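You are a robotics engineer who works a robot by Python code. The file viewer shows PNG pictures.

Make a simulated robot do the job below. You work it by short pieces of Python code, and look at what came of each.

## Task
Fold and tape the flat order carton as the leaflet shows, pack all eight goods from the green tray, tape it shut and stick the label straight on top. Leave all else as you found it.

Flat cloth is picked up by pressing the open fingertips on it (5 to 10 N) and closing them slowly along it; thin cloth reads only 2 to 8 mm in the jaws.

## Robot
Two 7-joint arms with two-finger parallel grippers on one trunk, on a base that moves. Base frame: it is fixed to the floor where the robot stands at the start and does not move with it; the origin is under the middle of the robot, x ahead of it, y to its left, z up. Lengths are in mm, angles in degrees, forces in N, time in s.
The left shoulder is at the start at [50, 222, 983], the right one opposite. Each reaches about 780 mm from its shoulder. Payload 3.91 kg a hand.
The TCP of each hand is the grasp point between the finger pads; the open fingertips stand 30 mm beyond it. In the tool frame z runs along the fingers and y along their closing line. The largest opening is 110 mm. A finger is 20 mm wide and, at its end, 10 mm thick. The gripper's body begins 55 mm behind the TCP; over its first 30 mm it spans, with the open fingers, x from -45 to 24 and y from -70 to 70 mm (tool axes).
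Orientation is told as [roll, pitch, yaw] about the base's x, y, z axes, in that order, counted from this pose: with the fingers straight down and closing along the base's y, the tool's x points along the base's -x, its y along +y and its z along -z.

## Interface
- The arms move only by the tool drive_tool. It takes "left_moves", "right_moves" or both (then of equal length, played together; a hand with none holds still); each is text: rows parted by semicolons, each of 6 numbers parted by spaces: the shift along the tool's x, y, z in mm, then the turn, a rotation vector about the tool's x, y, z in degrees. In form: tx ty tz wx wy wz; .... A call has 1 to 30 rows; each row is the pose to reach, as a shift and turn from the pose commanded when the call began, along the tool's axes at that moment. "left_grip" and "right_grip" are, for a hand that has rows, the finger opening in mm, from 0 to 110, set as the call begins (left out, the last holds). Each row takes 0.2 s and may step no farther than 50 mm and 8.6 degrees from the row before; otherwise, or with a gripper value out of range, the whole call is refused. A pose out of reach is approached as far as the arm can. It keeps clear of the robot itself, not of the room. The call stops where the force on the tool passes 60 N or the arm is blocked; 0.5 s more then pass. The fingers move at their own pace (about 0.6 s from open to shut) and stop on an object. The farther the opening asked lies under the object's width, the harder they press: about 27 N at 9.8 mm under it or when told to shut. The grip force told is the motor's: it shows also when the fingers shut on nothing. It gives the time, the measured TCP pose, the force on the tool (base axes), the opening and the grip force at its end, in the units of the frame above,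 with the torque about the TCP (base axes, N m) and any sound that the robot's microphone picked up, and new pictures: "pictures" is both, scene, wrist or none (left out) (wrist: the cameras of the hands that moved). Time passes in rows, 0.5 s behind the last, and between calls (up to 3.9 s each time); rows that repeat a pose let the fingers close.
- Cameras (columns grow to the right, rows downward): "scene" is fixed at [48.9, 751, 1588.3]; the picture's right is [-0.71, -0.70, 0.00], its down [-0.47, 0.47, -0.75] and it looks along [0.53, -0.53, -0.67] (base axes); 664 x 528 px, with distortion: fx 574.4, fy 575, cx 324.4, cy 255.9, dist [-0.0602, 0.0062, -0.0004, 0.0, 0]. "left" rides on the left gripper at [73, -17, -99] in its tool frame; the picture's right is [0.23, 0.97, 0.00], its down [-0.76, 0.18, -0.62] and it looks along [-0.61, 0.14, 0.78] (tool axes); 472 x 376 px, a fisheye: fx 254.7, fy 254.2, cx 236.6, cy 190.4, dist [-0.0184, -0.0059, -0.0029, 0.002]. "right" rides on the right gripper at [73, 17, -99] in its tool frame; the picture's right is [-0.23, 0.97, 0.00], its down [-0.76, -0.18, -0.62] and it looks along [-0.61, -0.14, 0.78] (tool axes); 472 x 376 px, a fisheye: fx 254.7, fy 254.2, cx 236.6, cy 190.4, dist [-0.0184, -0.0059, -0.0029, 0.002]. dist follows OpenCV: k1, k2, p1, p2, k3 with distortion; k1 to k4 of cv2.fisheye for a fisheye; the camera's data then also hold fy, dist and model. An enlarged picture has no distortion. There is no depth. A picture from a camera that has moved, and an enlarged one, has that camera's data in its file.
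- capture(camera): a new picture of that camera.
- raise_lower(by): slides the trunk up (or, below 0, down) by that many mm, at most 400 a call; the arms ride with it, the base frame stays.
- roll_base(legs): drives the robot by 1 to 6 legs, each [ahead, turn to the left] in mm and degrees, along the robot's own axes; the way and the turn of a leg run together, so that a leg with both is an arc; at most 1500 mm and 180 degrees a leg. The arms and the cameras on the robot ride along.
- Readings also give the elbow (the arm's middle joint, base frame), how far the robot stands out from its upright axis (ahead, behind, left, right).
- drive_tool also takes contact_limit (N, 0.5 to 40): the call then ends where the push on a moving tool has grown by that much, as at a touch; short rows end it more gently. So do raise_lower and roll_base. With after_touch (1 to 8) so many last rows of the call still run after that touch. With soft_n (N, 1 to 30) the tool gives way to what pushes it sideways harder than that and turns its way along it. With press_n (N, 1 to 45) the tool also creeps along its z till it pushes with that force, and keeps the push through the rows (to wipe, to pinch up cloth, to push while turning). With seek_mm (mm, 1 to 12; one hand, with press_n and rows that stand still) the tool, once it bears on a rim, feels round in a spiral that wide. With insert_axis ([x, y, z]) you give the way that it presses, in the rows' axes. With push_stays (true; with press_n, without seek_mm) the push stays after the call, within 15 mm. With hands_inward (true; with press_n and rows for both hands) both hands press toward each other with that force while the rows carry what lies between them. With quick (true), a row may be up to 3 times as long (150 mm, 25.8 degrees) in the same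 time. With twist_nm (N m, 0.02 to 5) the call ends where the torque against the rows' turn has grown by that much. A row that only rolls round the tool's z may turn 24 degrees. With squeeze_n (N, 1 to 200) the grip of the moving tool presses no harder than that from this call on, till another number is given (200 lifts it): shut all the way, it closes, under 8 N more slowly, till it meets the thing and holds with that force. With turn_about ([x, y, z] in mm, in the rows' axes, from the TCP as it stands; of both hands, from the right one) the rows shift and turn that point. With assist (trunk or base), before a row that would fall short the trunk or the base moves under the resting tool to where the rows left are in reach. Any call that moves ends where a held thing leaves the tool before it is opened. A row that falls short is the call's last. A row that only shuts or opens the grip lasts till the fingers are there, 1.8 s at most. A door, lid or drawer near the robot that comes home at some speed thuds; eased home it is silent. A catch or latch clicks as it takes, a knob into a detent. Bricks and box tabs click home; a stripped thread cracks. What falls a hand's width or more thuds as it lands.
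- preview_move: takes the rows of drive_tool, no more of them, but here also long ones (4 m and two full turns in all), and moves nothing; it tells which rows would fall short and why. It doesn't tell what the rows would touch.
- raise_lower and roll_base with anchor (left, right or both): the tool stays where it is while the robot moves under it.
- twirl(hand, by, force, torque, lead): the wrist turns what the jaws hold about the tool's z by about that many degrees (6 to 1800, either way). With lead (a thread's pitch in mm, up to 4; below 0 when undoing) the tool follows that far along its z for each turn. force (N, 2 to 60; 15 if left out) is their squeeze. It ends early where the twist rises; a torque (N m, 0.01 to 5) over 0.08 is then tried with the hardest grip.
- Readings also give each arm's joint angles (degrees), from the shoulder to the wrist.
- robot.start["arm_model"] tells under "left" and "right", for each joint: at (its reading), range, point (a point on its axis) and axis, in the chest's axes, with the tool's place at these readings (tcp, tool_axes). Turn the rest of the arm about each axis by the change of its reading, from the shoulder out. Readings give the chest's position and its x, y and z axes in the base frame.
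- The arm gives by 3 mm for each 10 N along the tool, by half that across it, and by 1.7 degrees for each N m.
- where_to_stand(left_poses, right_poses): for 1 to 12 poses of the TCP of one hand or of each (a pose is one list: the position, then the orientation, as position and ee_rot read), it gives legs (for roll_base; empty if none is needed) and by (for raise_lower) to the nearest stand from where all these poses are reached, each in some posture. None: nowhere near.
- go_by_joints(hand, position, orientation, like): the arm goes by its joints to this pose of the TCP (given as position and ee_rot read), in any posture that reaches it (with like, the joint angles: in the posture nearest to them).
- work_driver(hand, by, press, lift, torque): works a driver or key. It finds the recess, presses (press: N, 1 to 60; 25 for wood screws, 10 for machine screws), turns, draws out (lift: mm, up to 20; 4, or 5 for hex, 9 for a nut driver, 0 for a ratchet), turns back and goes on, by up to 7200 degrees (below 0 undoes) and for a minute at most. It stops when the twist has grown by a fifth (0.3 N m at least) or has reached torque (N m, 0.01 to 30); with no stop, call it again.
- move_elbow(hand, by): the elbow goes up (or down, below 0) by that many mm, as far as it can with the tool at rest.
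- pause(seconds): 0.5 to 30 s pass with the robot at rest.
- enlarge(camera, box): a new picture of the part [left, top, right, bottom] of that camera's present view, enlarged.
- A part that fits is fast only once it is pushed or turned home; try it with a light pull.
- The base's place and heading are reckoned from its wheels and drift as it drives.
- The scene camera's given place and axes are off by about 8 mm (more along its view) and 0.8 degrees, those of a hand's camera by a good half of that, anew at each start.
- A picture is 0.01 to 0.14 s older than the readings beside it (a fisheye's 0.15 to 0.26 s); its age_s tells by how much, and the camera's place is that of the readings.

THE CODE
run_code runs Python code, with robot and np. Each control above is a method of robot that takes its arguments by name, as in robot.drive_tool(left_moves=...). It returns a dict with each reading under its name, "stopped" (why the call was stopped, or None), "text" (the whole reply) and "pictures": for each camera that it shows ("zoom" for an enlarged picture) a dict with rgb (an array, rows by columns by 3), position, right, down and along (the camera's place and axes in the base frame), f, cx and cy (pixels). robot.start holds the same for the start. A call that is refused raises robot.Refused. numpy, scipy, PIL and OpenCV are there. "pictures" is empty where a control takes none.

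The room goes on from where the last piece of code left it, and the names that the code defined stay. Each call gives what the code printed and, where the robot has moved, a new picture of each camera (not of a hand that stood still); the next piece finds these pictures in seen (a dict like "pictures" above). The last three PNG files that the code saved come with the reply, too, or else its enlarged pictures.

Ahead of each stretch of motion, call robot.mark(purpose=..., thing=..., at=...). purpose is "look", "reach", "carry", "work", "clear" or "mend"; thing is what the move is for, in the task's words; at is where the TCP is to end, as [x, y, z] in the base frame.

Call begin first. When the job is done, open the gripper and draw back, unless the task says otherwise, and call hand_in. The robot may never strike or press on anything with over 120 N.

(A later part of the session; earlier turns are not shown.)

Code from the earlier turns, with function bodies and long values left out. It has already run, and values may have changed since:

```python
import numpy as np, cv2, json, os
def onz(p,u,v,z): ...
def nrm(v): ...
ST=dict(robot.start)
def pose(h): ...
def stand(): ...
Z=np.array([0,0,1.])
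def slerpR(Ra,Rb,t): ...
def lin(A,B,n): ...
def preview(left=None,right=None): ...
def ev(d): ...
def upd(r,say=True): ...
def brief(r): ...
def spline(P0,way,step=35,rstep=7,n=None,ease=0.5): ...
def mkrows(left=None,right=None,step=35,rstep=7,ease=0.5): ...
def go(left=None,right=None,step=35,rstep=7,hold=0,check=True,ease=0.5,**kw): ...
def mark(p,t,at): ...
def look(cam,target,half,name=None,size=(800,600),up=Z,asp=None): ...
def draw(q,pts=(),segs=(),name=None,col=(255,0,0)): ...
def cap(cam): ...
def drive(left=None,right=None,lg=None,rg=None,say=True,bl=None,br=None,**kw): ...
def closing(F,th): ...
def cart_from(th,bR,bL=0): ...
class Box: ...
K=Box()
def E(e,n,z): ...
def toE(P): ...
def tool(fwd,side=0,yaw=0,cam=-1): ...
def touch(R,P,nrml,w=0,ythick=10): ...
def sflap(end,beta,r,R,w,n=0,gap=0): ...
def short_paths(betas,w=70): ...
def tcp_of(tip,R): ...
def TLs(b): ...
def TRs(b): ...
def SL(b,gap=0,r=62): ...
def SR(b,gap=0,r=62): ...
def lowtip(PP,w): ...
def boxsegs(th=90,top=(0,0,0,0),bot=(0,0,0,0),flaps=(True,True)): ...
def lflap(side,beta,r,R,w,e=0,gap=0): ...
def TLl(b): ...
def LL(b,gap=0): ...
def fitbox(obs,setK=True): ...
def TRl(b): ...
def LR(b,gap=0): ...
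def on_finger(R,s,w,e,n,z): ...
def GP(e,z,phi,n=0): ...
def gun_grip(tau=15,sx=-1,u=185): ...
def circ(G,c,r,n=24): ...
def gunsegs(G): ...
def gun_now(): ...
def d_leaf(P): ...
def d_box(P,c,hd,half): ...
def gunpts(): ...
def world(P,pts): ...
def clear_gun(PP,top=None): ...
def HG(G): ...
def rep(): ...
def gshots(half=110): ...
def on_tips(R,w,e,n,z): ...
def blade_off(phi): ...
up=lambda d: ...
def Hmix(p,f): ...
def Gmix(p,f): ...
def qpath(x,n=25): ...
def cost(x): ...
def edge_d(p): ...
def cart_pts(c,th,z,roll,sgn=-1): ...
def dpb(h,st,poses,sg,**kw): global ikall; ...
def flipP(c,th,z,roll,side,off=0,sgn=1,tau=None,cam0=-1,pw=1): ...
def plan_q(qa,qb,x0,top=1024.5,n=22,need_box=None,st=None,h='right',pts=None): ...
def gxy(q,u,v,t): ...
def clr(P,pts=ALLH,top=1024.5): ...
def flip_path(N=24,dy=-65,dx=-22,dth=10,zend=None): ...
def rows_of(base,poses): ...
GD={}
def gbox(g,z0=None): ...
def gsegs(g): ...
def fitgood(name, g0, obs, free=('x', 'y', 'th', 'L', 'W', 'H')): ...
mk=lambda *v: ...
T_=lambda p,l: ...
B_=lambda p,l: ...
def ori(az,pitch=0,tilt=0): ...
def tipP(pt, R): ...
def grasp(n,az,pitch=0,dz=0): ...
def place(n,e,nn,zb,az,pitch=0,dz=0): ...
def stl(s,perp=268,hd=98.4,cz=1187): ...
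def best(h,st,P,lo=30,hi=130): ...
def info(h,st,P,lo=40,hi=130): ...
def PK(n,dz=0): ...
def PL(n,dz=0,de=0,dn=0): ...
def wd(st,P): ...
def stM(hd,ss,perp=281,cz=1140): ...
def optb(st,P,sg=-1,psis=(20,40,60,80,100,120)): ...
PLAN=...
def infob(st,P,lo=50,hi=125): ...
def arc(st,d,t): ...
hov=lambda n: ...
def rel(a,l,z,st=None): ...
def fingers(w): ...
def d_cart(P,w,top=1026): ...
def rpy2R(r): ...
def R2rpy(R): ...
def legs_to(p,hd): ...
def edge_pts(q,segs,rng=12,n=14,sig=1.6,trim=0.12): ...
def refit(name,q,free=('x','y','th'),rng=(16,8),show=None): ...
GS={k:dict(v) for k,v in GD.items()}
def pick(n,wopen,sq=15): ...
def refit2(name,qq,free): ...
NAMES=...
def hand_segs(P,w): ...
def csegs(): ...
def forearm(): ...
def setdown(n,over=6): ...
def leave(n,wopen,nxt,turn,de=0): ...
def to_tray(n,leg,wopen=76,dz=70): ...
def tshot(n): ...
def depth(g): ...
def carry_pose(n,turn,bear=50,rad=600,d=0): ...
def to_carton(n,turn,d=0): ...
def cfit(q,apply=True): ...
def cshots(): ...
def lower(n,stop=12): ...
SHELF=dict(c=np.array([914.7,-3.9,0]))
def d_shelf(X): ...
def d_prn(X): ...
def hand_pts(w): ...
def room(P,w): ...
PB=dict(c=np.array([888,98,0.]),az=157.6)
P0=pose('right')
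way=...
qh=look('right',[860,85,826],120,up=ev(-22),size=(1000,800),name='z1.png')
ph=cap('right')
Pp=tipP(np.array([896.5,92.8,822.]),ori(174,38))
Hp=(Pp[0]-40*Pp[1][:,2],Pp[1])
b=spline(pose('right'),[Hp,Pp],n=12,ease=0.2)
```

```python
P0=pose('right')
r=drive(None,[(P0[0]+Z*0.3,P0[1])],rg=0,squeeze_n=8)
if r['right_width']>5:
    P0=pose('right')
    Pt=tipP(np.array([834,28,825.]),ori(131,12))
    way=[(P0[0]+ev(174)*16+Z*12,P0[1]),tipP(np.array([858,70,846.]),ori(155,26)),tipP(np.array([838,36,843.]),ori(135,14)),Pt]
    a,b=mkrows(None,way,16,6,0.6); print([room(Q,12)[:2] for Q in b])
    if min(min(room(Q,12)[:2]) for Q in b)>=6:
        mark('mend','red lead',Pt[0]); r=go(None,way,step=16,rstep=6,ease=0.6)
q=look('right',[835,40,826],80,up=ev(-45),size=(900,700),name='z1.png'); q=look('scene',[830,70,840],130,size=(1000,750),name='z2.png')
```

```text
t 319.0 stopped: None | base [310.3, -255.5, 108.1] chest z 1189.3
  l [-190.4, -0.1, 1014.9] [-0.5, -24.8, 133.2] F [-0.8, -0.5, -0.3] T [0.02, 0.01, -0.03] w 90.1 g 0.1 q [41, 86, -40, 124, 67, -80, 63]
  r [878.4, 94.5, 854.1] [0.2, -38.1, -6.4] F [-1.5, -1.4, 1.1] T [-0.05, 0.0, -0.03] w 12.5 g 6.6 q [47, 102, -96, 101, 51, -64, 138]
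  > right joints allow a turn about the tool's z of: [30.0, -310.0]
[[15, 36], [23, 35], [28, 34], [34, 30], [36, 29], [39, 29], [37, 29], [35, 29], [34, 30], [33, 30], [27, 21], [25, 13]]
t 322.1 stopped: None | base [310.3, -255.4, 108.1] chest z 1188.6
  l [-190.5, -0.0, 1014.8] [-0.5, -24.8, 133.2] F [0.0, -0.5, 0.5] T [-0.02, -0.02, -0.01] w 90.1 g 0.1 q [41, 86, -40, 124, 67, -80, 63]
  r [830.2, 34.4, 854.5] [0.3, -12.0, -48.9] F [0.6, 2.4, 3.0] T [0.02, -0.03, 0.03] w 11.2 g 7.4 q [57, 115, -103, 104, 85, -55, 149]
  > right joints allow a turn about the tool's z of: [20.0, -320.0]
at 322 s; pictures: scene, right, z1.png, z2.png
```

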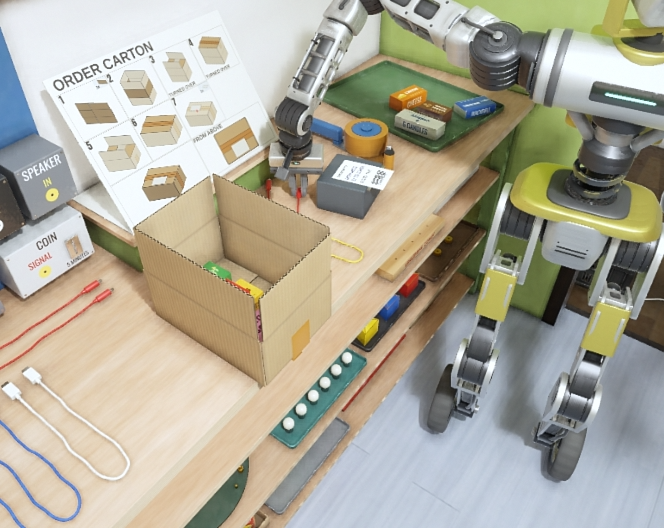

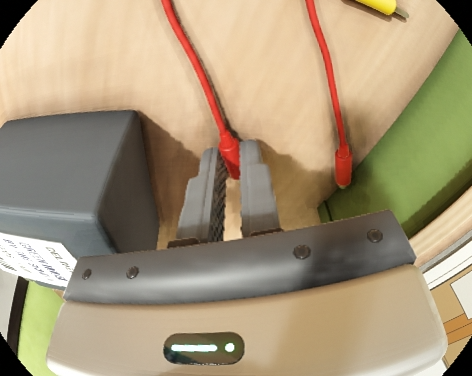

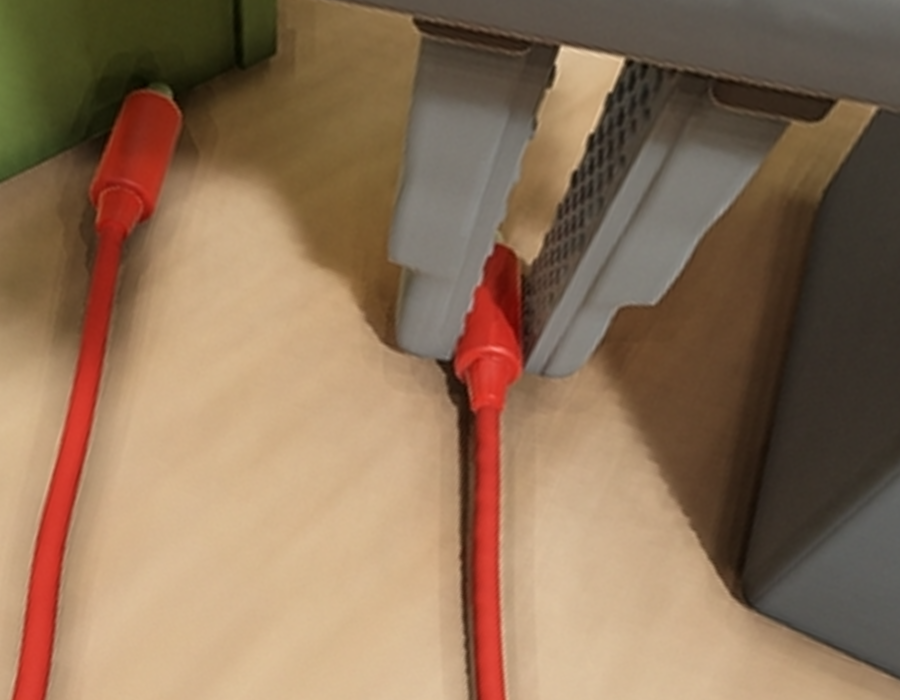

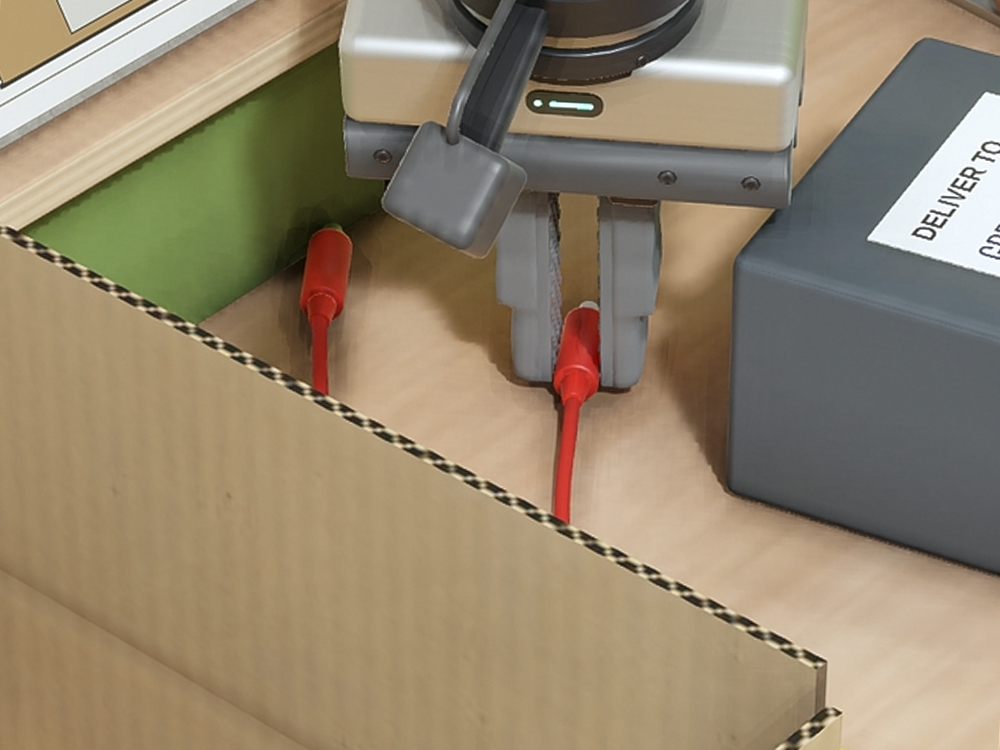

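```python
qh=look('right',[880,55,826],70,up=ev(-45),size=(900,700),name='z1.png')
P0=pose('right')
for az in (150,160,170):
  for p in (33,38):
    Pp=tipP(np.array([902,57,822.]),ori(az,p)); print(az,p,room(Pp,21))
```

```text
150 33 [0, 42, 8, 2]
150 38 [-2, 35, 12, 2]
160 33 [1, 39, 18, 2]
160 38 [3, 31, 22, 2]
170 33 [5, 38, 26, 2]
170 38 [6, 30, 32, 2]
at 322 s; pictures: z1.png
```

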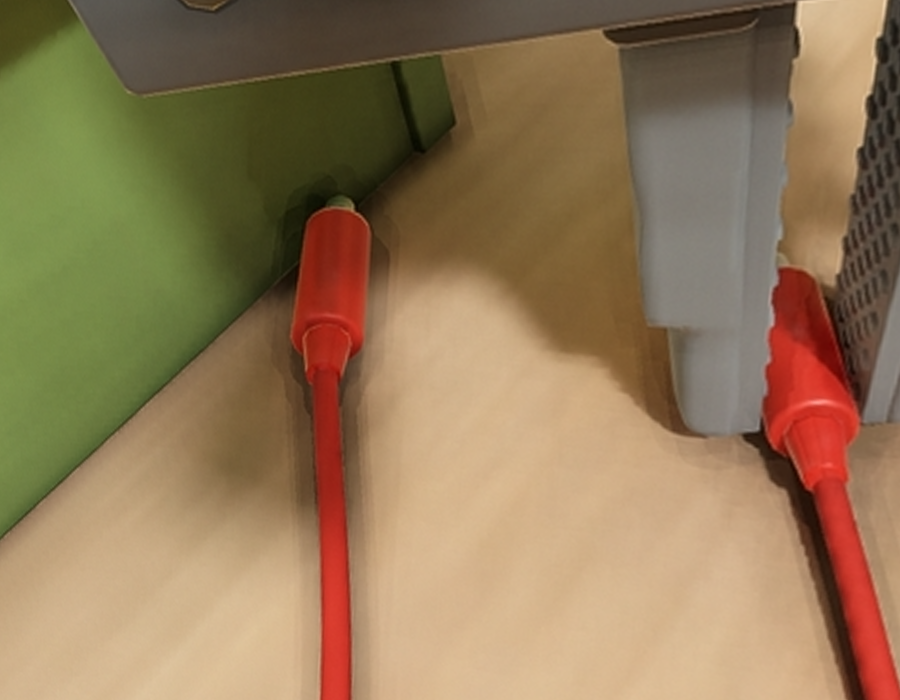

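```python
Ar=onz(qh,327,340,826); Af=onz(qh,337,222,826); Ac=onz(qh,331,450,824); print(Ar,Af,Ac)
ax=nrm((Af-Ar)*[1,1,0]); print(np.degrees(np.arctan2(ax[1],ax[0])))
cg=Ar-ax*9   # where the pads' low edge should be
for az,p in [(150,33),(155,33),(160,33),(160,36)]:
    Pp=tipP(np.r_[(cg-ev(az)*7)[:2],821.5],ori(az,p)); print(az,p,room(Pp,18))
Pp=tipP(np.r_[(cg-ev(158)*7)[:2],821.5],ori(158,35))
sh=np.array([860.2,57,0])-Ar*[1,1,0]; print(sh)
Pt=tipP(np.r_[(cg-ev(150)*7+sh)[:2],822.5],ori(150,27)); print(room(Pt,18))
```

```text
[898.78  65.01 826.  ] [921.02  43.77 826.  ] [882.14  78.99 824.  ]
-43.675535809570995
150 33 [0, 42, 10, 2]
155 33 [0, 41, 14, 2]
160 33 [2, 40, 19, 2]
160 36 [5, 35, 22, 2]
[-38.58  -8.01   0.  ]
[24, 13, 39, 2]
at 322 s; pictures: none, as the robot has not moved
```

```python
cg=Ar-ax*24; sh=np.array([-36,-8,0.])
Pp=tipP(np.r_[(cg-ev(155)*7)[:2],821.3],ori(155,33)); Pt=tipP(np.r_[(cg-ev(147)*7+sh)[:2],822.5],ori(147,28)); print(room(Pp,18),room(Pt,18))
P0=pose('right'); Hp=(Pp[0]+Z*16+ev(155)*12,Pp[1])
way=[(P0[0]+Z*26+ev(130)*8,P0[1]),tipP(np.array([850,62,850.]),ori(145,25)),Hp]
b=[P0]*2+spline(P0,way,20,6,ease=0.5); rm=[room(Q,24)[:2] for Q in b]; print(rm)
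if min(map(min,rm))>=8 and room(Pp,18)[0]>=8:
    mark('mend','red lead',Pp[0])
    r=drive(None,b,rg=22,say=False)
    r=drive(None,lin(b[-1],Pp,4),br=b[-1],contact_limit=3)
    q=look('right',cg,60,up=ev(-25),size=(900,700),name='z1.png')
```

```text
[6, 37, 22, 1] [29, 14, 44, 3]
[[24, 11], [24, 11], [32, 22], [41, 22], [41, 26], [41, 34], [39, 31], [33, 30], [28, 31], [22, 35]]
at 322 s; pictures: none, as the robot has not moved
```

```python
Pp=tipP(np.r_[(cg-ev(161)*7)[:2],821.3],ori(161,37)); Pt=tipP(np.r_[(cg-ev(153)*7+sh)[:2],822.5],ori(153,30)); print(room(Pp,18),room(Pt,18))
Hp=(Pp[0]+Z*16+ev(160)*12,Pp[1])
way=[(P0[0]+Z*26+ev(130)*8,P0[1]),tipP(np.array([852,64,850.]),ori(148,26)),Hp]
b=[P0]*2+spline(P0,way,20,6,ease=0.5); rm=[room(Q,24)[:2] for Q in b]; print(rm)
if min(map(min,rm))>=8 and room(Pp,22)[0]>=8:
    mark('mend','red lead',Pp[0])
    r=drive(None,b,rg=22,say=False)
    r=drive(None,lin(b[-1],Pp,4),br=b[-1],contact_limit=3)
    q=look('right',cg,60,up=ev(-25),size=(900,700),name='z1.png')
```

```text
[14, 28, 31, 1] [37, 8, 51, 2]
[[24, 11], [24, 11], [31, 22], [40, 22], [41, 25], [41, 30], [41, 32], [38, 30], [34, 29], [31, 27], [28, 27], [24, 30]]
t 326.5 stopped: None | base [310.3, -255.5, 108.1] chest z 1191.9
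  l [-190.3, -0.0, 1015.0] [-0.5, -24.8, 133.2] F [0.8, -0.7, 0.4] T [0.01, 0.03, -0.04] w 90.1 g 0.1 q [41, 86, -40, 124, 66, -80, 63]
  r [870.9, 84.4, 851.3] [-0.2, -36.7, -18.9] F [0.1, 0.0, 0.1] T [-0.03, -0.03, 0.04] w 22.1 g 0.1 q [49, 100, -96, 98, 59, -70, 142]
  > right joints allow a turn about the tool's z of: [30.0, -310.0]
at 327 s; pictures: scene, right, z1.png
```

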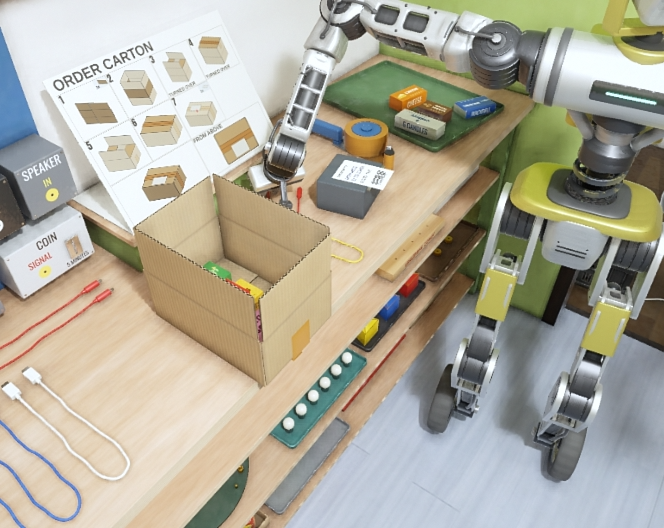

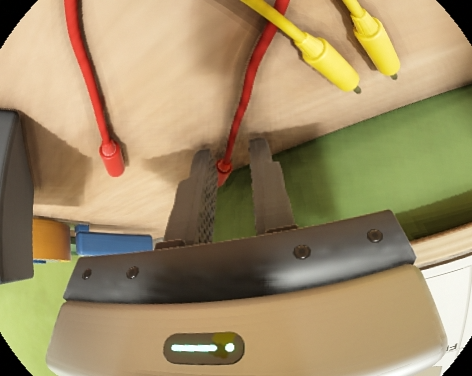

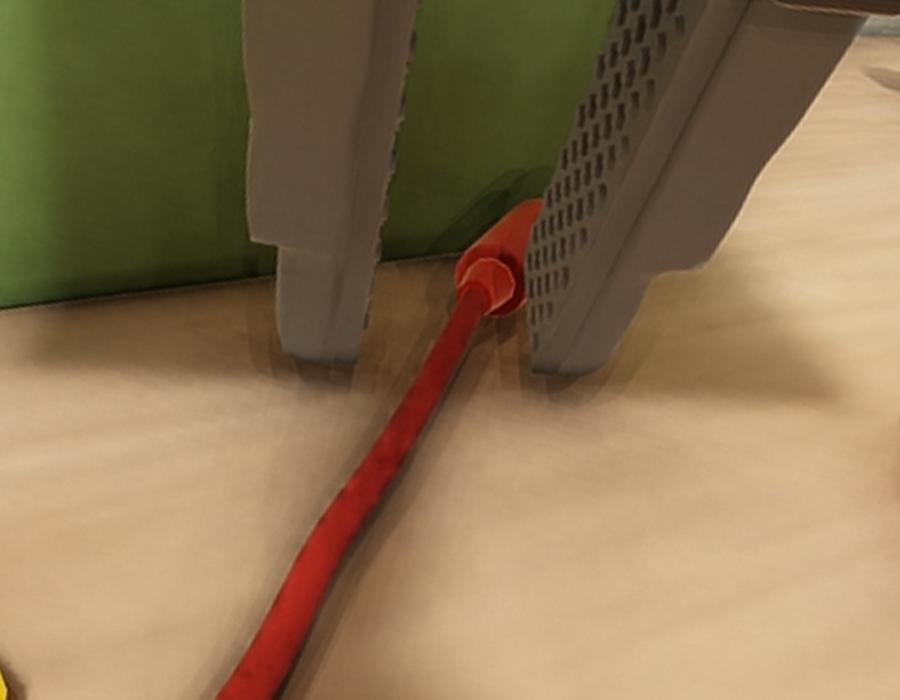

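```python
P0=pose('right')
r=drive(None,[P0],rg=2,squeeze_n=6)
Pt=tipP(np.r_[(cg-ev(142)*5+sh+np.array([2,0,0]))[:2],823.],ori(142,20)); print(room(Pt,18))
way=[(P0[0]+np.array([-12,0,3]),P0[1]),Pt]
a,b=mkrows(None,way,12,5,0.6); rm=[room(Q,18)[:2] for Q in b]; print(rm)
if min(map(min,rm))>=8:
    mark('mend','red lead',Pt[0]); r=go(None,way,step=12,rstep=5,ease=0.6)
    P0=pose('right'); b=[P0]*2+spline(P0,[(P0[0]+Z*45+ev(140)*12,P0[1]),(P0[0]+Z*110+ev(140)*20,P0[1])],35,7,ease=0.6)
    mark('clear','red lead',b[-1][0]); r=drive(None,b,rg=20)
    q=look('scene',[830,70,840],130,size=(1000,750),name='z2.png'); qh=look('right',[820,90,826],150,up=ev(-38),size=(900,750),name='z1.png')
```

```text
t 328.5 stopped: None | base [310.3, -255.5, 108.1] chest z 1191.9
  l [-190.3, -0.0, 1015.0] [-0.5, -24.8, 133.2] F [-0.4, -1.1, 0.3] T [0.03, 0.0, -0.02] w 90.1 g 0.1 q [41, 86, -40, 124, 66, -80, 63]
  r [871.2, 84.2, 851.3] [-0.3, -36.7, -19.0] F [0.0, 0.1, 0.1] T [-0.06, 0.03, 0.01] w 3.4 g 7.5 q [49, 100, -96, 98, 60, -70, 142]
  > left_mean force: [-0.08, -0.02, 0.08]
  > right_mean force: [0.11, -0.16, 0.03]
  > right joints allow a turn about the tool's z of: [30.0, -310.0]
[16, 20, 33, 3]
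[[22, 25], [29, 23], [34, 20], [32, 17], [27, 16], [21, 18], [16, 20]]
t 330.7 stopped: None | base [310.3, -255.5, 108.1] chest z 1191.9
  l [-190.4, -0.0, 1015.0] [-0.5, -24.8, 133.2] F [0.4, 0.5, -0.4] T [-0.01, 0.02, 0.0] w 90.1 g 0.0 q [41, 86, -40, 124, 66, -80, 63]
  r [843.0, 77.6, 854.9] [0.1, -20.0, -37.9] F [-0.1, 0.1, 0.1] T [-0.02, -0.03, -0.03] w 3.5 g 7.2 q [52, 106, -96, 98, 80, -63, 144]
  > right joints allow a turn about the tool's z of: [20.0, -310.0]
t 332.9 stopped: None | base [310.3, -255.5, 108.1] chest z 1191.5
  l [-190.0, 0.1, 1015.3] [-0.6, -24.8, 133.2] F [-0.7, -1.2, -0.7] T [0.0, 0.0, -0.05] w 90.1 g 0.0 q [41, 86, -40, 124, 66, -80, 63]
  r [828.2, 89.6, 964.9] [0.1, -20.0, -37.9] F [0.5, 0.1, -0.1] T [0.01, 0.0, -0.01] w 20.3 g 0.1 q [60, 114, -82, 106, 83, -83, 140]
  > right joints allow a turn about the tool's z of: [30.0, -310.0]
at 333 s; pictures: scene, right, z2.png, z1.png
```

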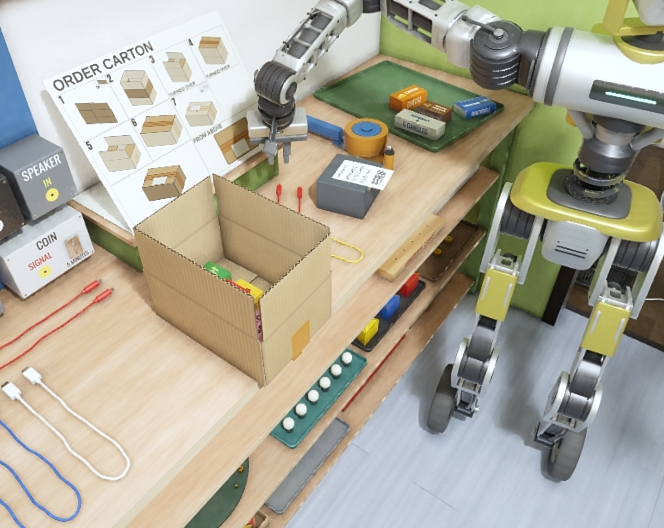

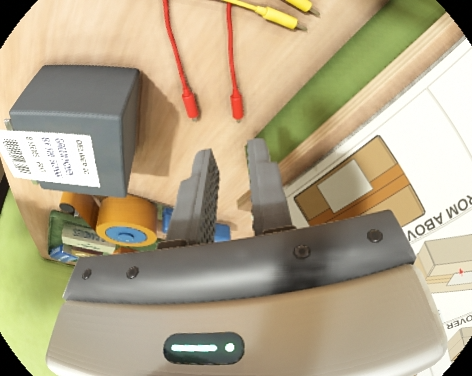

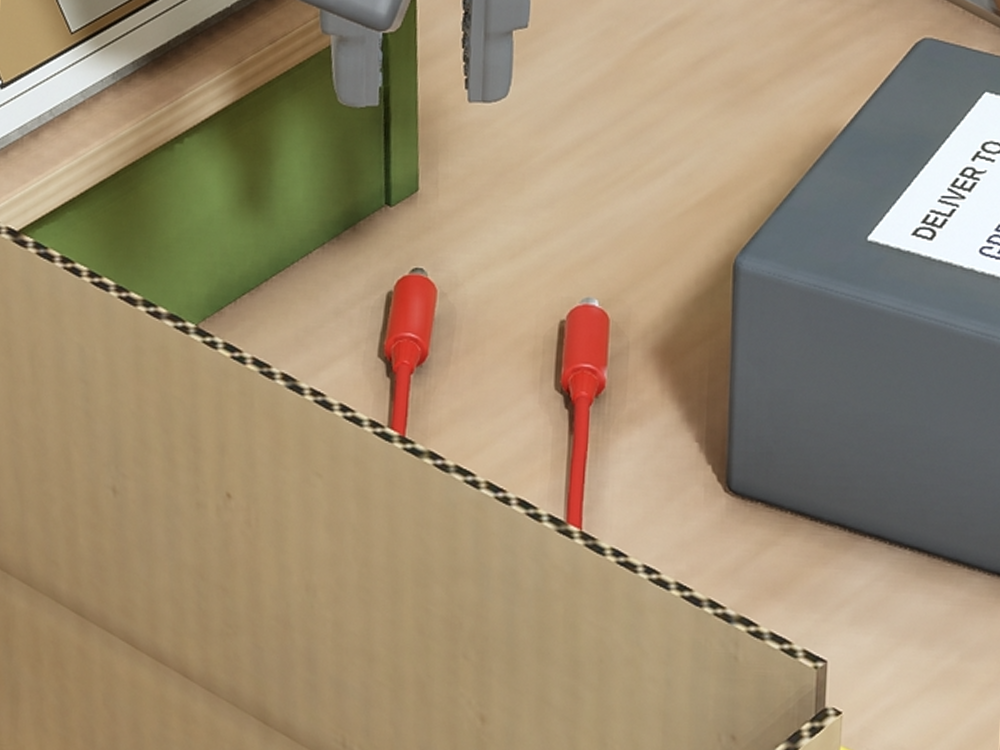

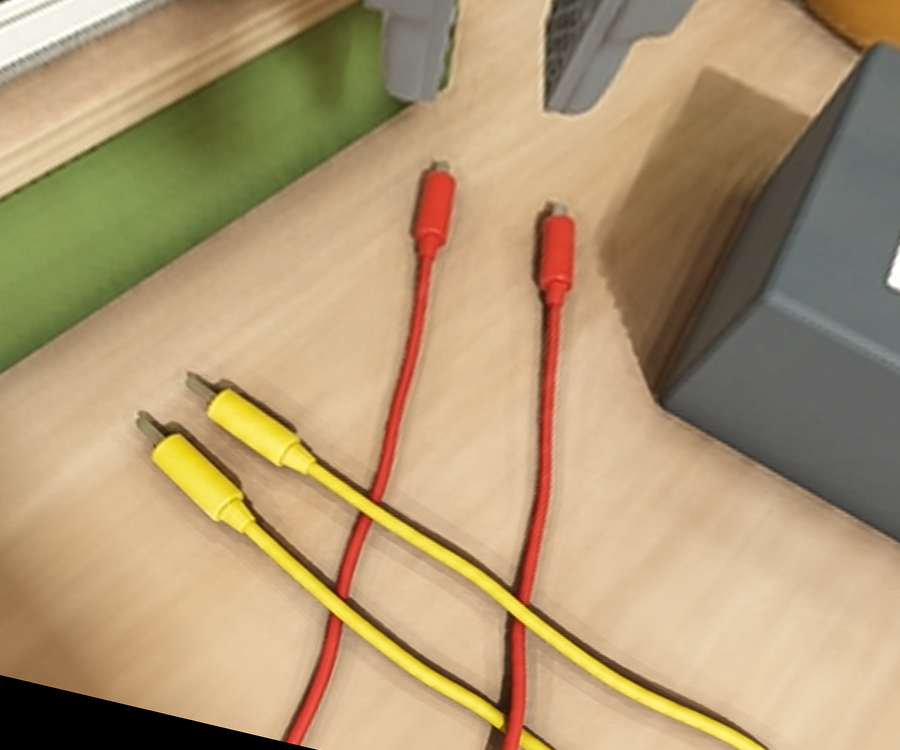

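```python
for k in ('cocoa','mackerel','candles'): GD[k]['x']-=2; GD[k]['y']-=1
PLAN['cocoa'].update(e=82,n=6,zb=866); GD['cocoa']['d']=23
PLAN['mackerel'].update(e=-64,n=22,off=-4); PLAN['candles'].update(e=-62,n=19,off=-6); PLAN['cheese'].update(e=10,n=24,off=-2,zb=886)
GD['mackerel']['d']=17; GD['candles']['d']=22; GD['cheese']['d']=22
for hd,ss,perp in [(52,-222,282),(52,-214,282),(55,-220,282),(49,-214,282)]:
    M2=stM(hd,ss,perp,1191); print('M2',np.round(M2))
    for n in ('mackerel','cocoa','candles','cheese'): print('  ',n,infob(M2,PK(n)),infob(M2,PK(n,70)),infob(M2,hov(n)),infob(M2,PL(n)))
```

```text
M2 [ 293.  -53.   52. 1191.]
   mackerel 16(D525 q7 -102) 12(D510 q7 -101) 21(D539 q7 8) 20(D540 q7 9)
   cocoa 22(D441 q7 101) 15(D424 q7 96) 25(D553 q7 84) 26(D559 q7 85)
   candles 23(D421 q7 6) 15(D403 q7 3) 21(D539 q7 8) 22(D535 q7 10)
   cheese 27(D555 q7 -100) 35(D543 q7 -100) 21(D560 q7 -3) 21(D561 q7 -3)
M2 [ 292.  -46.   52. 1191.]
   mackerel 15(D532 q7 -102) 12(D517 q7 -102) 23(D531 q7 9) 22(D533 q7 10)
   cocoa 22(D447 q7 99) 15(D430 q7 94) 27(D546 q7 85) 28(D552 q7 86)
   candles 23(D426 q7 4) 15(D409 q7 1) 23(D531 q7 9) 24(D528 q7 12)
   cheese 28(D561 q7 -103) 36(D548 q7 -102) 23(D553 q7 -2) 24(D554 q7 -1)
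M2 [ 294.  -61.   55. 1191.]
   mackerel 12(D524 q7 -102) 8(D509 q7 -101) 24(D535 q7 9) 24(D537 q7 10)
   cocoa 18(D438 q7 101) 11(D421 q7 96) 27(D548 q7 86) 29(D554 q7 87)
   candles 20(D418 q7 6) 12(D400 q7 2) 24(D535 q7 8) 25(D531 q7 12)
   cheese 26(D552 q7 -98) 32(D540 q7 -102) 24(D556 q7 -2) 25(D557 q7 -1)
M2 [ 290.  -36.   49. 1191.]
   mackerel 18(D534 q7 -101) 16(D520 q7 -102) 21(D533 q7 8) 20(D535 q7 9)
   cocoa 26(D451 q7 98) 18(D434 q7 94) 25(D549 q7 84) 25(D555 q7 85)
   candles 27(D431 q7 4) 18(D414 q7 1) 21(D533 q7 8) 21(D530 q7 10)
   cheese 21(D566 q7 -104) 40(D553 q7 -102) 20(D556 q7 -2) 21(D557 q7 -3)
at 333 s; pictures: none, as the robot has not moved
```

```python
M2=stM(51,-217,282,1191); x,y,h=ST['robot x, y, heading']; d=np.array([M2[0]-x,M2[1]-y]); a_=np.degrees(np.arctan2(d[1],d[0])); t=2*(a_-h); L=np.linalg.norm(d)*np.radians(t/2)/np.sin(np.radians(t/2))
lg=[[round(L,1),round(t,1)],[0,round(51-h-t,1)]]; print(M2,lg)
Cp=(rel(170,-500,1085),ori(250.3+(h-51)-75))
mark('reach','mackerel',PK('mackerel')[0])
r=go(None,[(pose('right')[0]+np.array([-25,0,70]),slerpR(pose('right')[1],Cp[1],0.4)),Cp],step=40,rstep=7.8,rg=76,say=False)
if r and not r['stopped']:
    r=upd(robot.roll_base(legs=lg))
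    if not r['stopped']: q=to_tray('mackerel',None)
```

```text
(np.float64(291.74687289408683), np.float64(-45.296908530087606), 51, 1191) [[np.float64(212.9), np.float64(-26.1)], [0, np.float64(-31.0)]]
t 339.4 stopped: None | base [294.7, -50.2, 51.7] chest z 1190.4
  l [227.7, 510.0, 1016.0] [-0.5, -24.7, 76.7] F [-0.5, 0.7, -0.3] T [0.0, -0.02, 0.0] w 90.1 g 0.1 q [41, 86, -40, 124, 66, -80, 63]
  r [787.0, -223.9, 1083.8] [-0.3, 0.0, -4.2] F [-0.1, -0.9, 0.1] T [0.0, 0.0, -0.02] w 75.6 g 0.0 q [73, 129, -65, 124, 105, -94, 53]
t 343.0 stopped: None | base [294.7, -50.2, 51.7] chest z 1189.7
  l [228.1, 509.9, 1016.0] [-0.5, -24.7, 76.6] F [0.1, 0.2, -0.2] T [0.01, -0.01, 0.01] w 90.1 g 0.2 q [41, 86, -40, 124, 66, -80, 63]
  r [769.1, -579.1, 930.1] [0.1, 0.1, 70.2] F [0.5, 0.2, 0.5] T [0.03, 0.0, 0.0] w 75.6 g 0.1 q [91, 140, -105, 65, 95, -77, -94]
  > right joints allow a turn about the tool's z of: [270.0, -70.0]
mackerel {'x': (np.float64(767.4), np.float64(-0.2)), 'y': (np.float64(-575.2), np.float64(7.0)), 'th': (np.float64(70.7), np.float64(0.3))} med res 0.6
at 343 s; pictures: scene, right, left, z1.png
```

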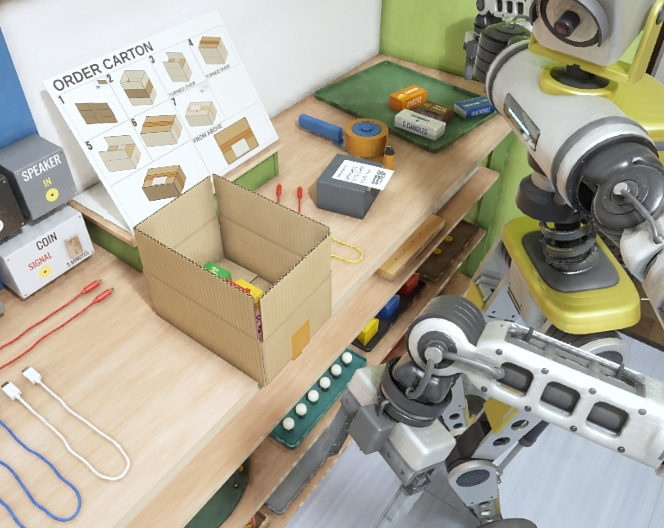

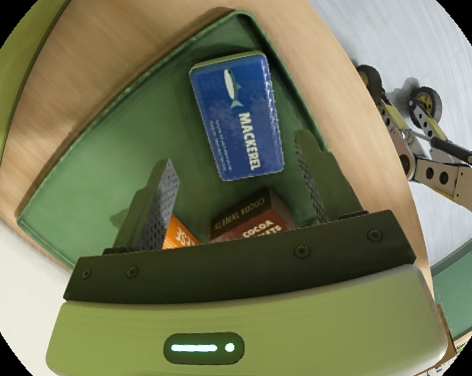

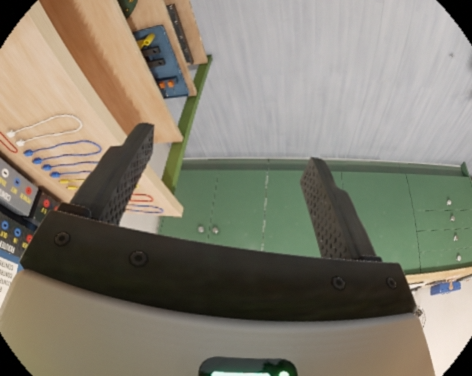

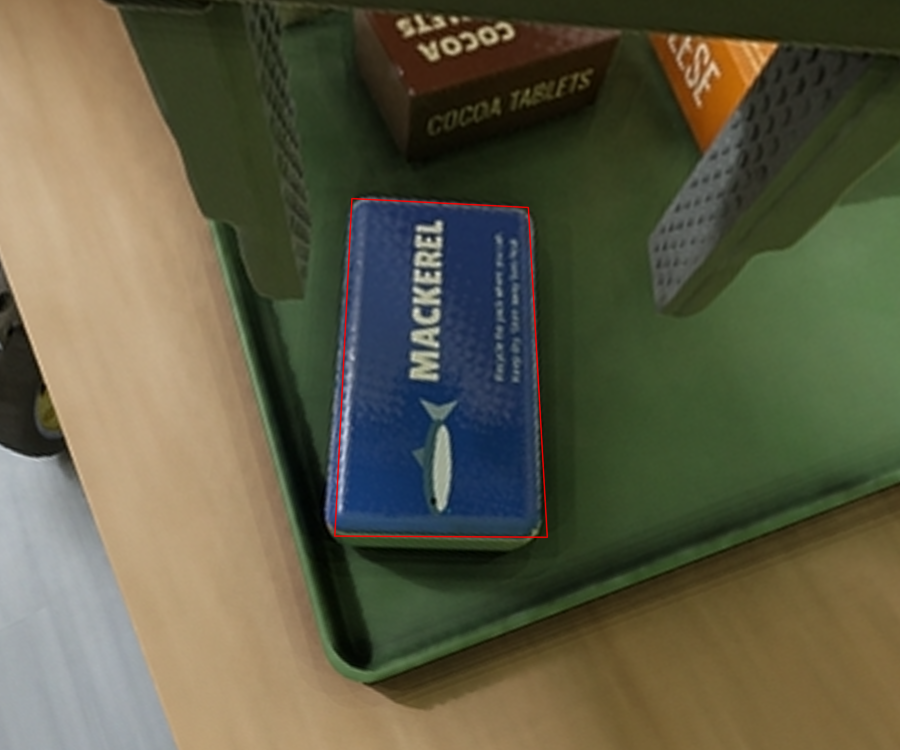

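```python
GD['mackerel']['x']-=0.8; PLAN['mackerel'].update(off=-6,n=21)
def carry2(n):
    P0=pose('right'); H=hov(n); zt_=H[0][2]
    m1=np.array([min(P0[0][0]+45,860),-330,1010.]); m2=np.array([815,20,zt_-5]); m3=H[0]+np.array([70,-130,3])
    way=[(P0[0]+Z*50,P0[1]),(m1,slerpR(P0[1],H[1],0.2)),(m2,slerpR(P0[1],H[1],0.65)),(m3,slerpR(P0[1],H[1],0.92)),H]
    a,b=mkrows(None,way,46,7.8,0.35)
    if len(b)>30: b=spline(P0,way,n=30,ease=0.2)
    print(len(b),'min leaf',min(room(Q,60)[2] for Q in b),'cart',min(round(d_cart(Q,60)) for Q in b))
    rr=preview(None,b)
    if 'every row' not in rr['text']: print(rr['text']); return None
    mark('carry',NAMES[n],PL(n)[0]); return drive(None,b)
if pick('mackerel',66,20):
    r=carry2('mackerel')
    if r and not r['stopped']: qh=cshots()
```

```text
t 345.6 stopped: None | base [294.7, -50.2, 51.7] chest z 1189.7
  l [228.1, 509.9, 1016.0] [-0.5, -24.7, 76.6] F [0.4, -0.1, -0.6] T [0.0, -0.01, -0.01] w 90.1 g 0.0 q [41, 86, -40, 124, 66, -80, 63]
  r [769.1, -568.0, 858.3] [0.1, -0.2, 70.9] F [-0.3, 0.1, 0.2] T [-0.06, 0.01, -0.01] w 58.0 g 15.4 q [100, 139, -115, 63, 92, -70, -95]
  > left_mean force: [-0.12, 0.07, 0.0]
  > right_mean force: [-0.2, 0.01, -0.11]
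  > right joints allow a turn about the tool's z of: [270.0, -70.0]
width 58.0 err [ 0.5  1.5 -1.5]
30 min leaf 131 cart 29
t 352.1 stopped: None | base [294.7, -50.2, 51.7] chest z 1189.6
  l [228.2, 510.0, 1016.0] [-0.5, -24.7, 76.6] F [-0.7, -0.1, 0.5] T [0.01, 0.01, -0.03] w 90.1 g 0.1 q [44, 86, -42, 124, 67, -80, 63]
  r [588.6, 375.0, 1084.2] [-0.1, 0.5, 98.8] F [-0.7, 0.3, -1.1] T [-0.01, -0.04, 0.0] w 58.0 g 15.7 q [96, -1, -82, 54, 90, -100, 9]
  > right joints allow a turn about the tool's z of: [160.0, -180.0]
carton shift e,n (np.float64(-8.0), np.float64(6.0))
at 352 s; pictures: scene, right, z1.png
```

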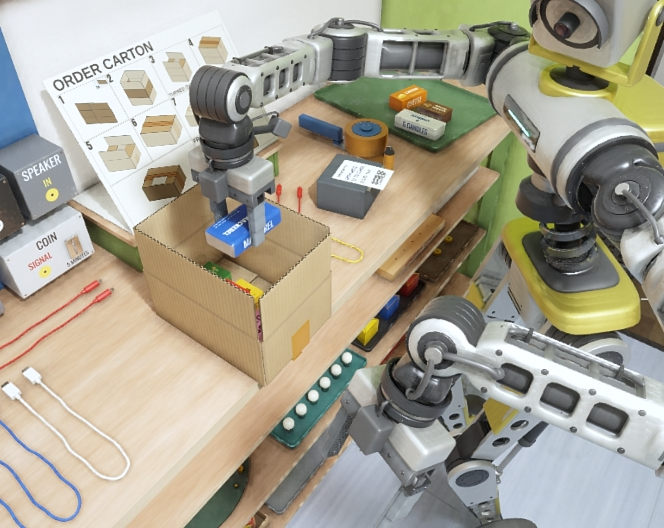

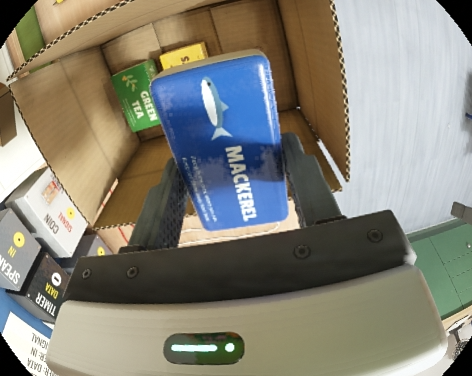

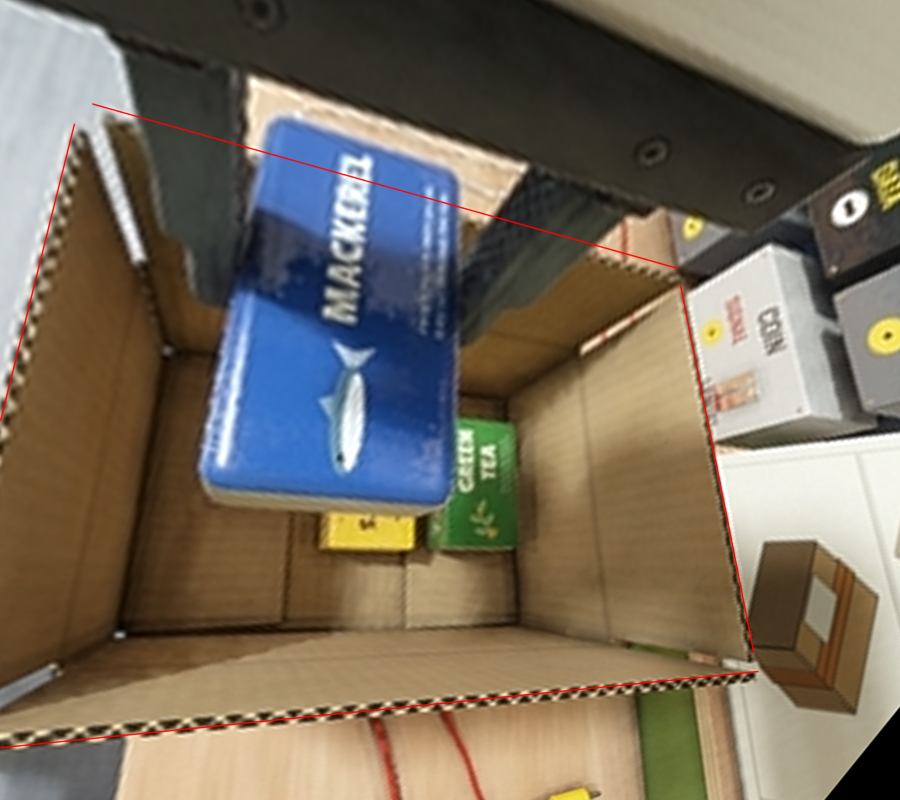

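```python
for nm,uv,z in [('floor nl',(168,351),826),('floor nr',(120,635),826),('floor fr',(517,622),826),('floor fl',(508,397),826),('hinge nl',(140,263),933),('hinge fl',(582,352),933),('top l near',(108,117),1025),('top l far',(680,275),1025),('top r far',(755,677),1025),('top r',(10,741),1025),('bis',(321,549),862),('bis',(414,550),862),('tea',(440,549),865.5),('tea',(515,549),865.5)]: print(nm,np.round(toE(onz(qh,*uv,z)),1))
```

```text
floor nl [-127.    86.4  826. ]
floor nr [-123.2  -88.8  826. ]
floor fr [132.9 -90.6 826. ]
floor fl [132.7  87.4 826. ]
hinge nl [-128.6   88.4  933. ]
hinge fl [131.   84.8 933. ]
top l near [-124.7   88.4 1025. ]
top l far [ 124.    88.1 1025. ]
top r far [ 127.8  -94.  1025. ]
top r [-110.3  -91.  1025. ]
bis [-20.4 -41.8 862. ]
bis [ 38.9 -41.5 862. ]
tea [ 55.7 -40.8 865.5]
tea [111.6 -40.  865.5]
at 352 s; pictures: none, as the robot has not moved
```

```python
K.c=E(2,-2,0); K.hd-=0.3; PLAN['mackerel'].update(e=-65,n=21)
r=lower('mackerel')
ok=False
if r and not r['stopped'] and np.linalg.norm(r['right_contact_force'])<3.2:
    r=setdown('mackerel'); ok=bool(r['stopped']) and abs(pose('right')[0][2]-PL('mackerel')[0][2])<4.5
q=look('right',E(-50,25,870),130,up=ev(98),size=(900,750),name='z2.png')
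def leave2(n,wopen,nxt,w2,de=0):
    P0=pose('right'); H=PK(nxt,70); zt_=1085; Pq=P0[0]+de*ev(K.hd)
    up_=[(P0[0]+Z*45,P0[1]),(np.r_[Pq[:2],zt_-40],P0[1]),(np.r_[(Pq-14*ev(K.hd+90))[:2],zt_],P0[1])]
    way=up_+[(np.array([745,190,1088.]),slerpR(P0[1],H[1],0.15)),(np.array([825,-60,1055.]),slerpR(P0[1],H[1],0.55)),(np.array([H[0][0]+5,H[0][1]+90,H[0][2]+35]),slerpR(P0[1],H[1],0.92)),H]
    b=[P0]*2+spline(P0,way,46,7.8,ease=0.3); k=next(i for i,Q in enumerate(b) if Q[0][2]>1070)
    b1,b2=b[:k+1],b[k+1:]
    mark('clear',NAMES[n],b1[-1][0]); r=drive(None,b1,rg=wopen,say=False)
    if r['stopped']: brief(r); return None
    rr=preview(None,b2)
    if 'every row' not in rr['text']: print(rr['text']); return None
    mark('reach',NAMES[nxt],PK(nxt)[0]); r=drive(None,b2,rg=w2,br=b1[-1])
    return None if r['stopped'] else tshot(nxt)
if ok:
    GD['cocoa']['y']+=5
    q=leave2('mackerel',63,'cocoa',100,de=6)
```

```text
F [-0.2, 1.6, -2.2] T [0.0, 0.01, 0.01] None [-64.7  29.5 904.3]
forearm axis over the right flap at [ -50.  -92. 1110.] elbow [ 651.  100. 1131.]
stopped: stopped in row 3 (right hand): the force height vs plan -0.5 F [-0.3, -0.2, 0.7] T [-0.01, 0.05, -0.03] at [-65.   26.6 892.8]
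right hand would fall short: row 22, 23, 24, 25, 26, 27, 28, 29, 30 (row 22: joint 7 at its end (1 is at the shoulder); short by 29.0 mm and 6.0 degrees; another posture of the arm reaches the last pose; with assist the robot looks for a place from which the rows are in reach)
at 357 s; pictures: scene, right, z2.png
```

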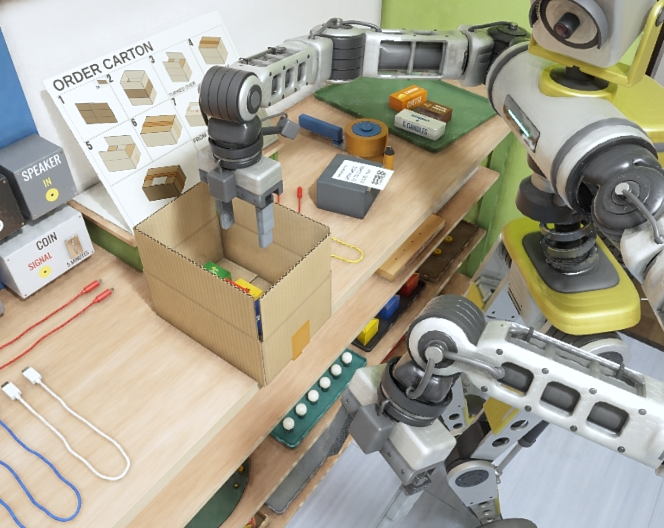

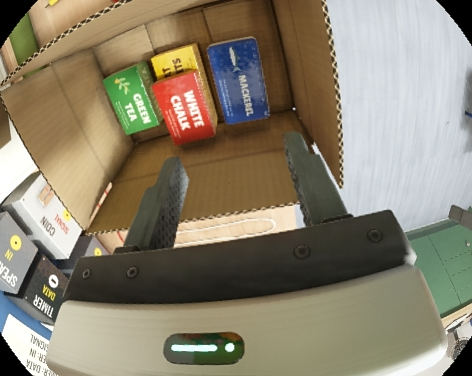

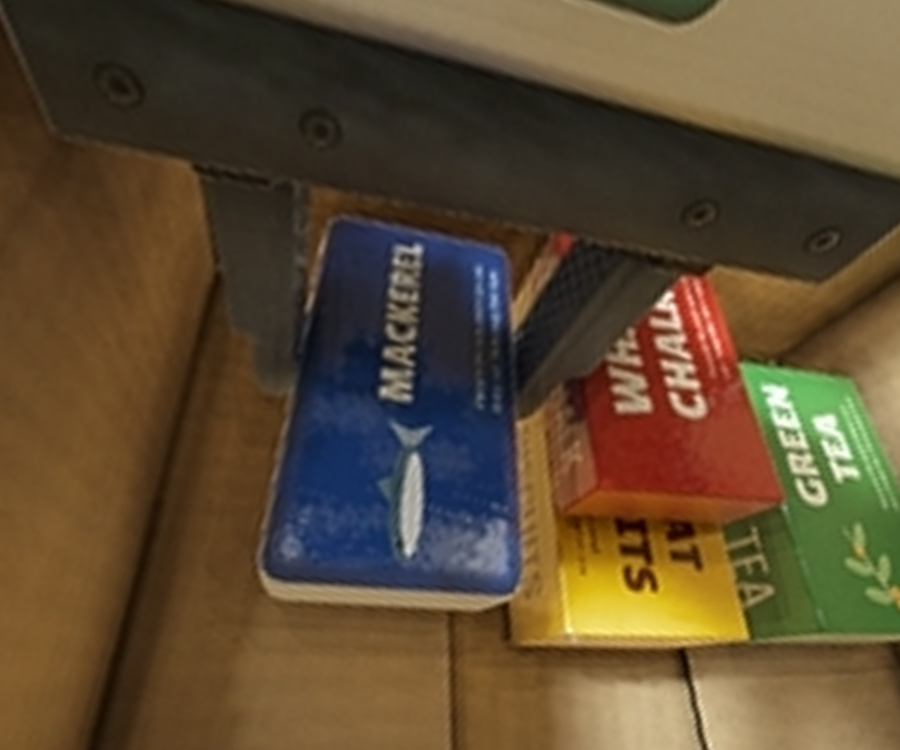

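```python
PLAN['cocoa']['az']=275.8
def swing(nxt,w2):
    P0=pose('right'); H=PK(nxt,70)
    way=[(np.array([max(P0[0][0]+70,700),245,1090.]),slerpR(P0[1],H[1],0.12)),(np.array([822,-50,1058.]),slerpR(P0[1],H[1],0.55)),(np.array([H[0][0]+5,H[0][1]+90,H[0][2]+35]),slerpR(P0[1],H[1],0.92)),H]
    b=spline(P0,way,46,7.8,ease=0.3); rr=preview(None,b); print(len(b),'cart',[round(d_cart(Q,100)) for Q in b[:8]])
    if 'every row' not in rr['text']: print(rr['text']); return None
    mark('reach',NAMES[nxt],PK(nxt)[0]); r=drive(None,b,rg=w2)
    return None if r['stopped'] else tshot(nxt)
print(infob(stand(),PK('cocoa')),infob(stand(),PK('cocoa',70)))
q=swing('cocoa',100)
```

```text
23(D508 q7 -118) 19(D493 q7 -119)
23 cart [28, 30, 32, 34, 40, 66, 102, 142]
t 362.3 stopped: None | base [294.7, -50.2, 51.7] chest z 1186.2
  l [228.1, 509.9, 1016.1] [-0.5, -24.7, 76.6] F [-0.1, -0.3, 0.4] T [0.02, 0.0, -0.01] w 90.1 g 0.1 q [44, 86, -42, 124, 67, -81, 63]
  r [826.7, -467.9, 935.5] [-0.1, -11.9, 96.1] F [0.2, -0.1, 0.3] T [0.0, 0.03, 0.02] w 99.9 g 0.1 q [94, 134, -102, 73, 102, -84, -107]
  > right joints allow a turn about the tool's z of: [300.0, -60.0]
cocoa {'x': (np.float64(821.0), np.float64(-2.5)), 'y': (np.float64(-461.1), np.float64(-0.4)), 'th': (np.float64(2.3), np.float64(-3.5))} med res 0.78
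at 362 s; pictures: scene, right, z1.png
```

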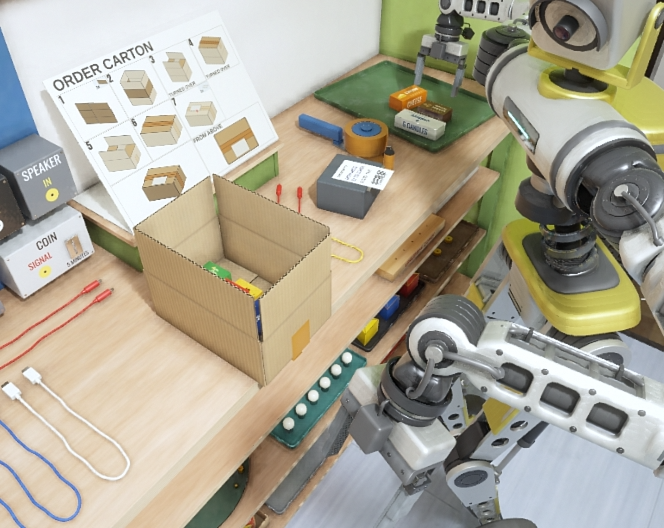

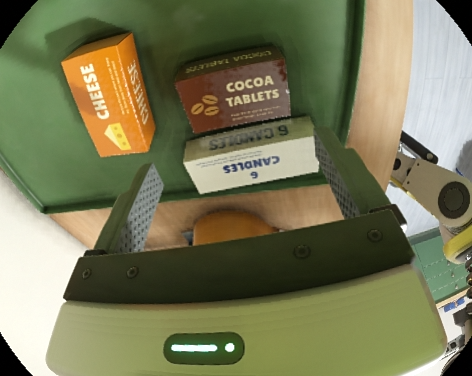

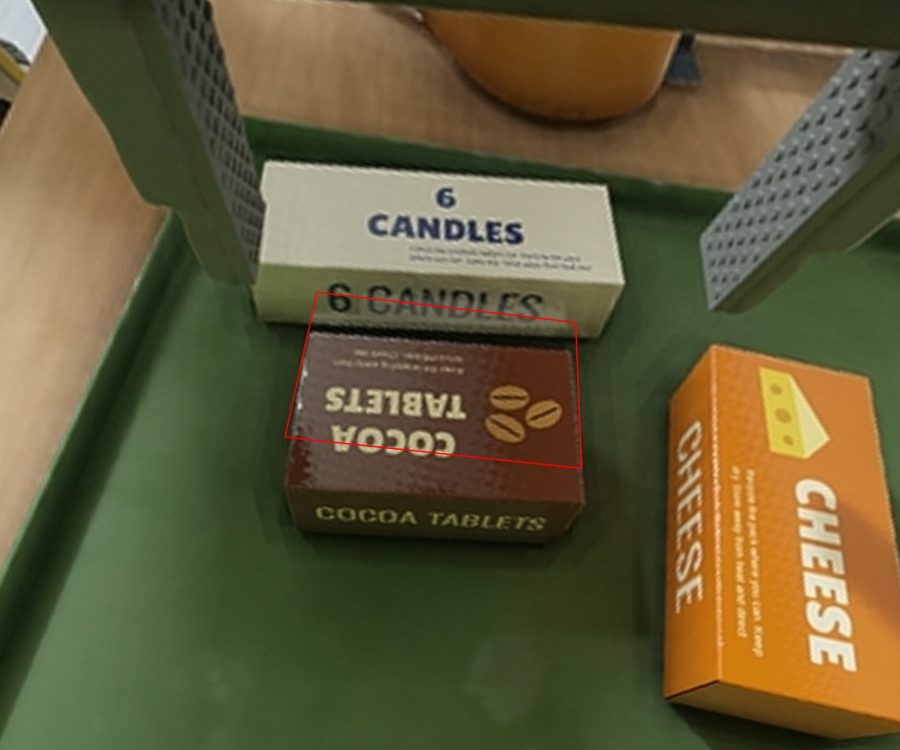

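```python
g=GD['cocoa']; g.update(y=-472,th=5.8)
fitgood('cocoa',g,T_(q,[(310,333),(570,350),(585,503),(286,486)])+B_(q,[(298,532),(566,545)]),free=('x','y','th'))
fitgood('candles',GD['candles'],T_(q,[(264,161),(608,184),(624,285),(260,264)]),free=('x','y','th'))
fitgood('cheese',GD['cheese'],T_(q,[(714,345),(868,378),(720,680)]),free=('x','y','th'))
draw(q,segs=gsegs(GD['cocoa'])[:8]+gsegs(GD['candles'])[:4],name='z1.png')
qs=look('scene',[825,-460,880],110,size=(900,750)); draw(qs,segs=gsegs(GS['cocoa'])[:4]+hand_segs(pose('right'),100)[:2],name='z2.png');
```

```text
cocoa {'x': 822.7, 'y': -473.4, 'L': 80.3, 'W': 49.6, 'H': 33.0, 'th': 5.6, 'z0': 822.5, 'd': 23.0} res [1.  1.6 1.8 0.9 0.8 1.3] [3, 0, 1, 2, 6, 5]
candles {'x': 814.9, 'y': -398.8, 'L': 125.0, 'W': 46.8, 'H': 32.2, 'th': 7.7, 'z0': 822.5, 'd': 22.0} res [0.3 1.7 3.5 4.3] [3, 0, 1, 2]
cheese {'x': 923.1, 'y': -487.8, 'L': 100.4, 'W': 49.2, 'H': 34.9, 'th': 84.6, 'z0': 822.5, 'd': 22.0} res [1.3 0.9 1.4] [0, 1, 3]
at 362 s; pictures: z1.png, z2.png
```

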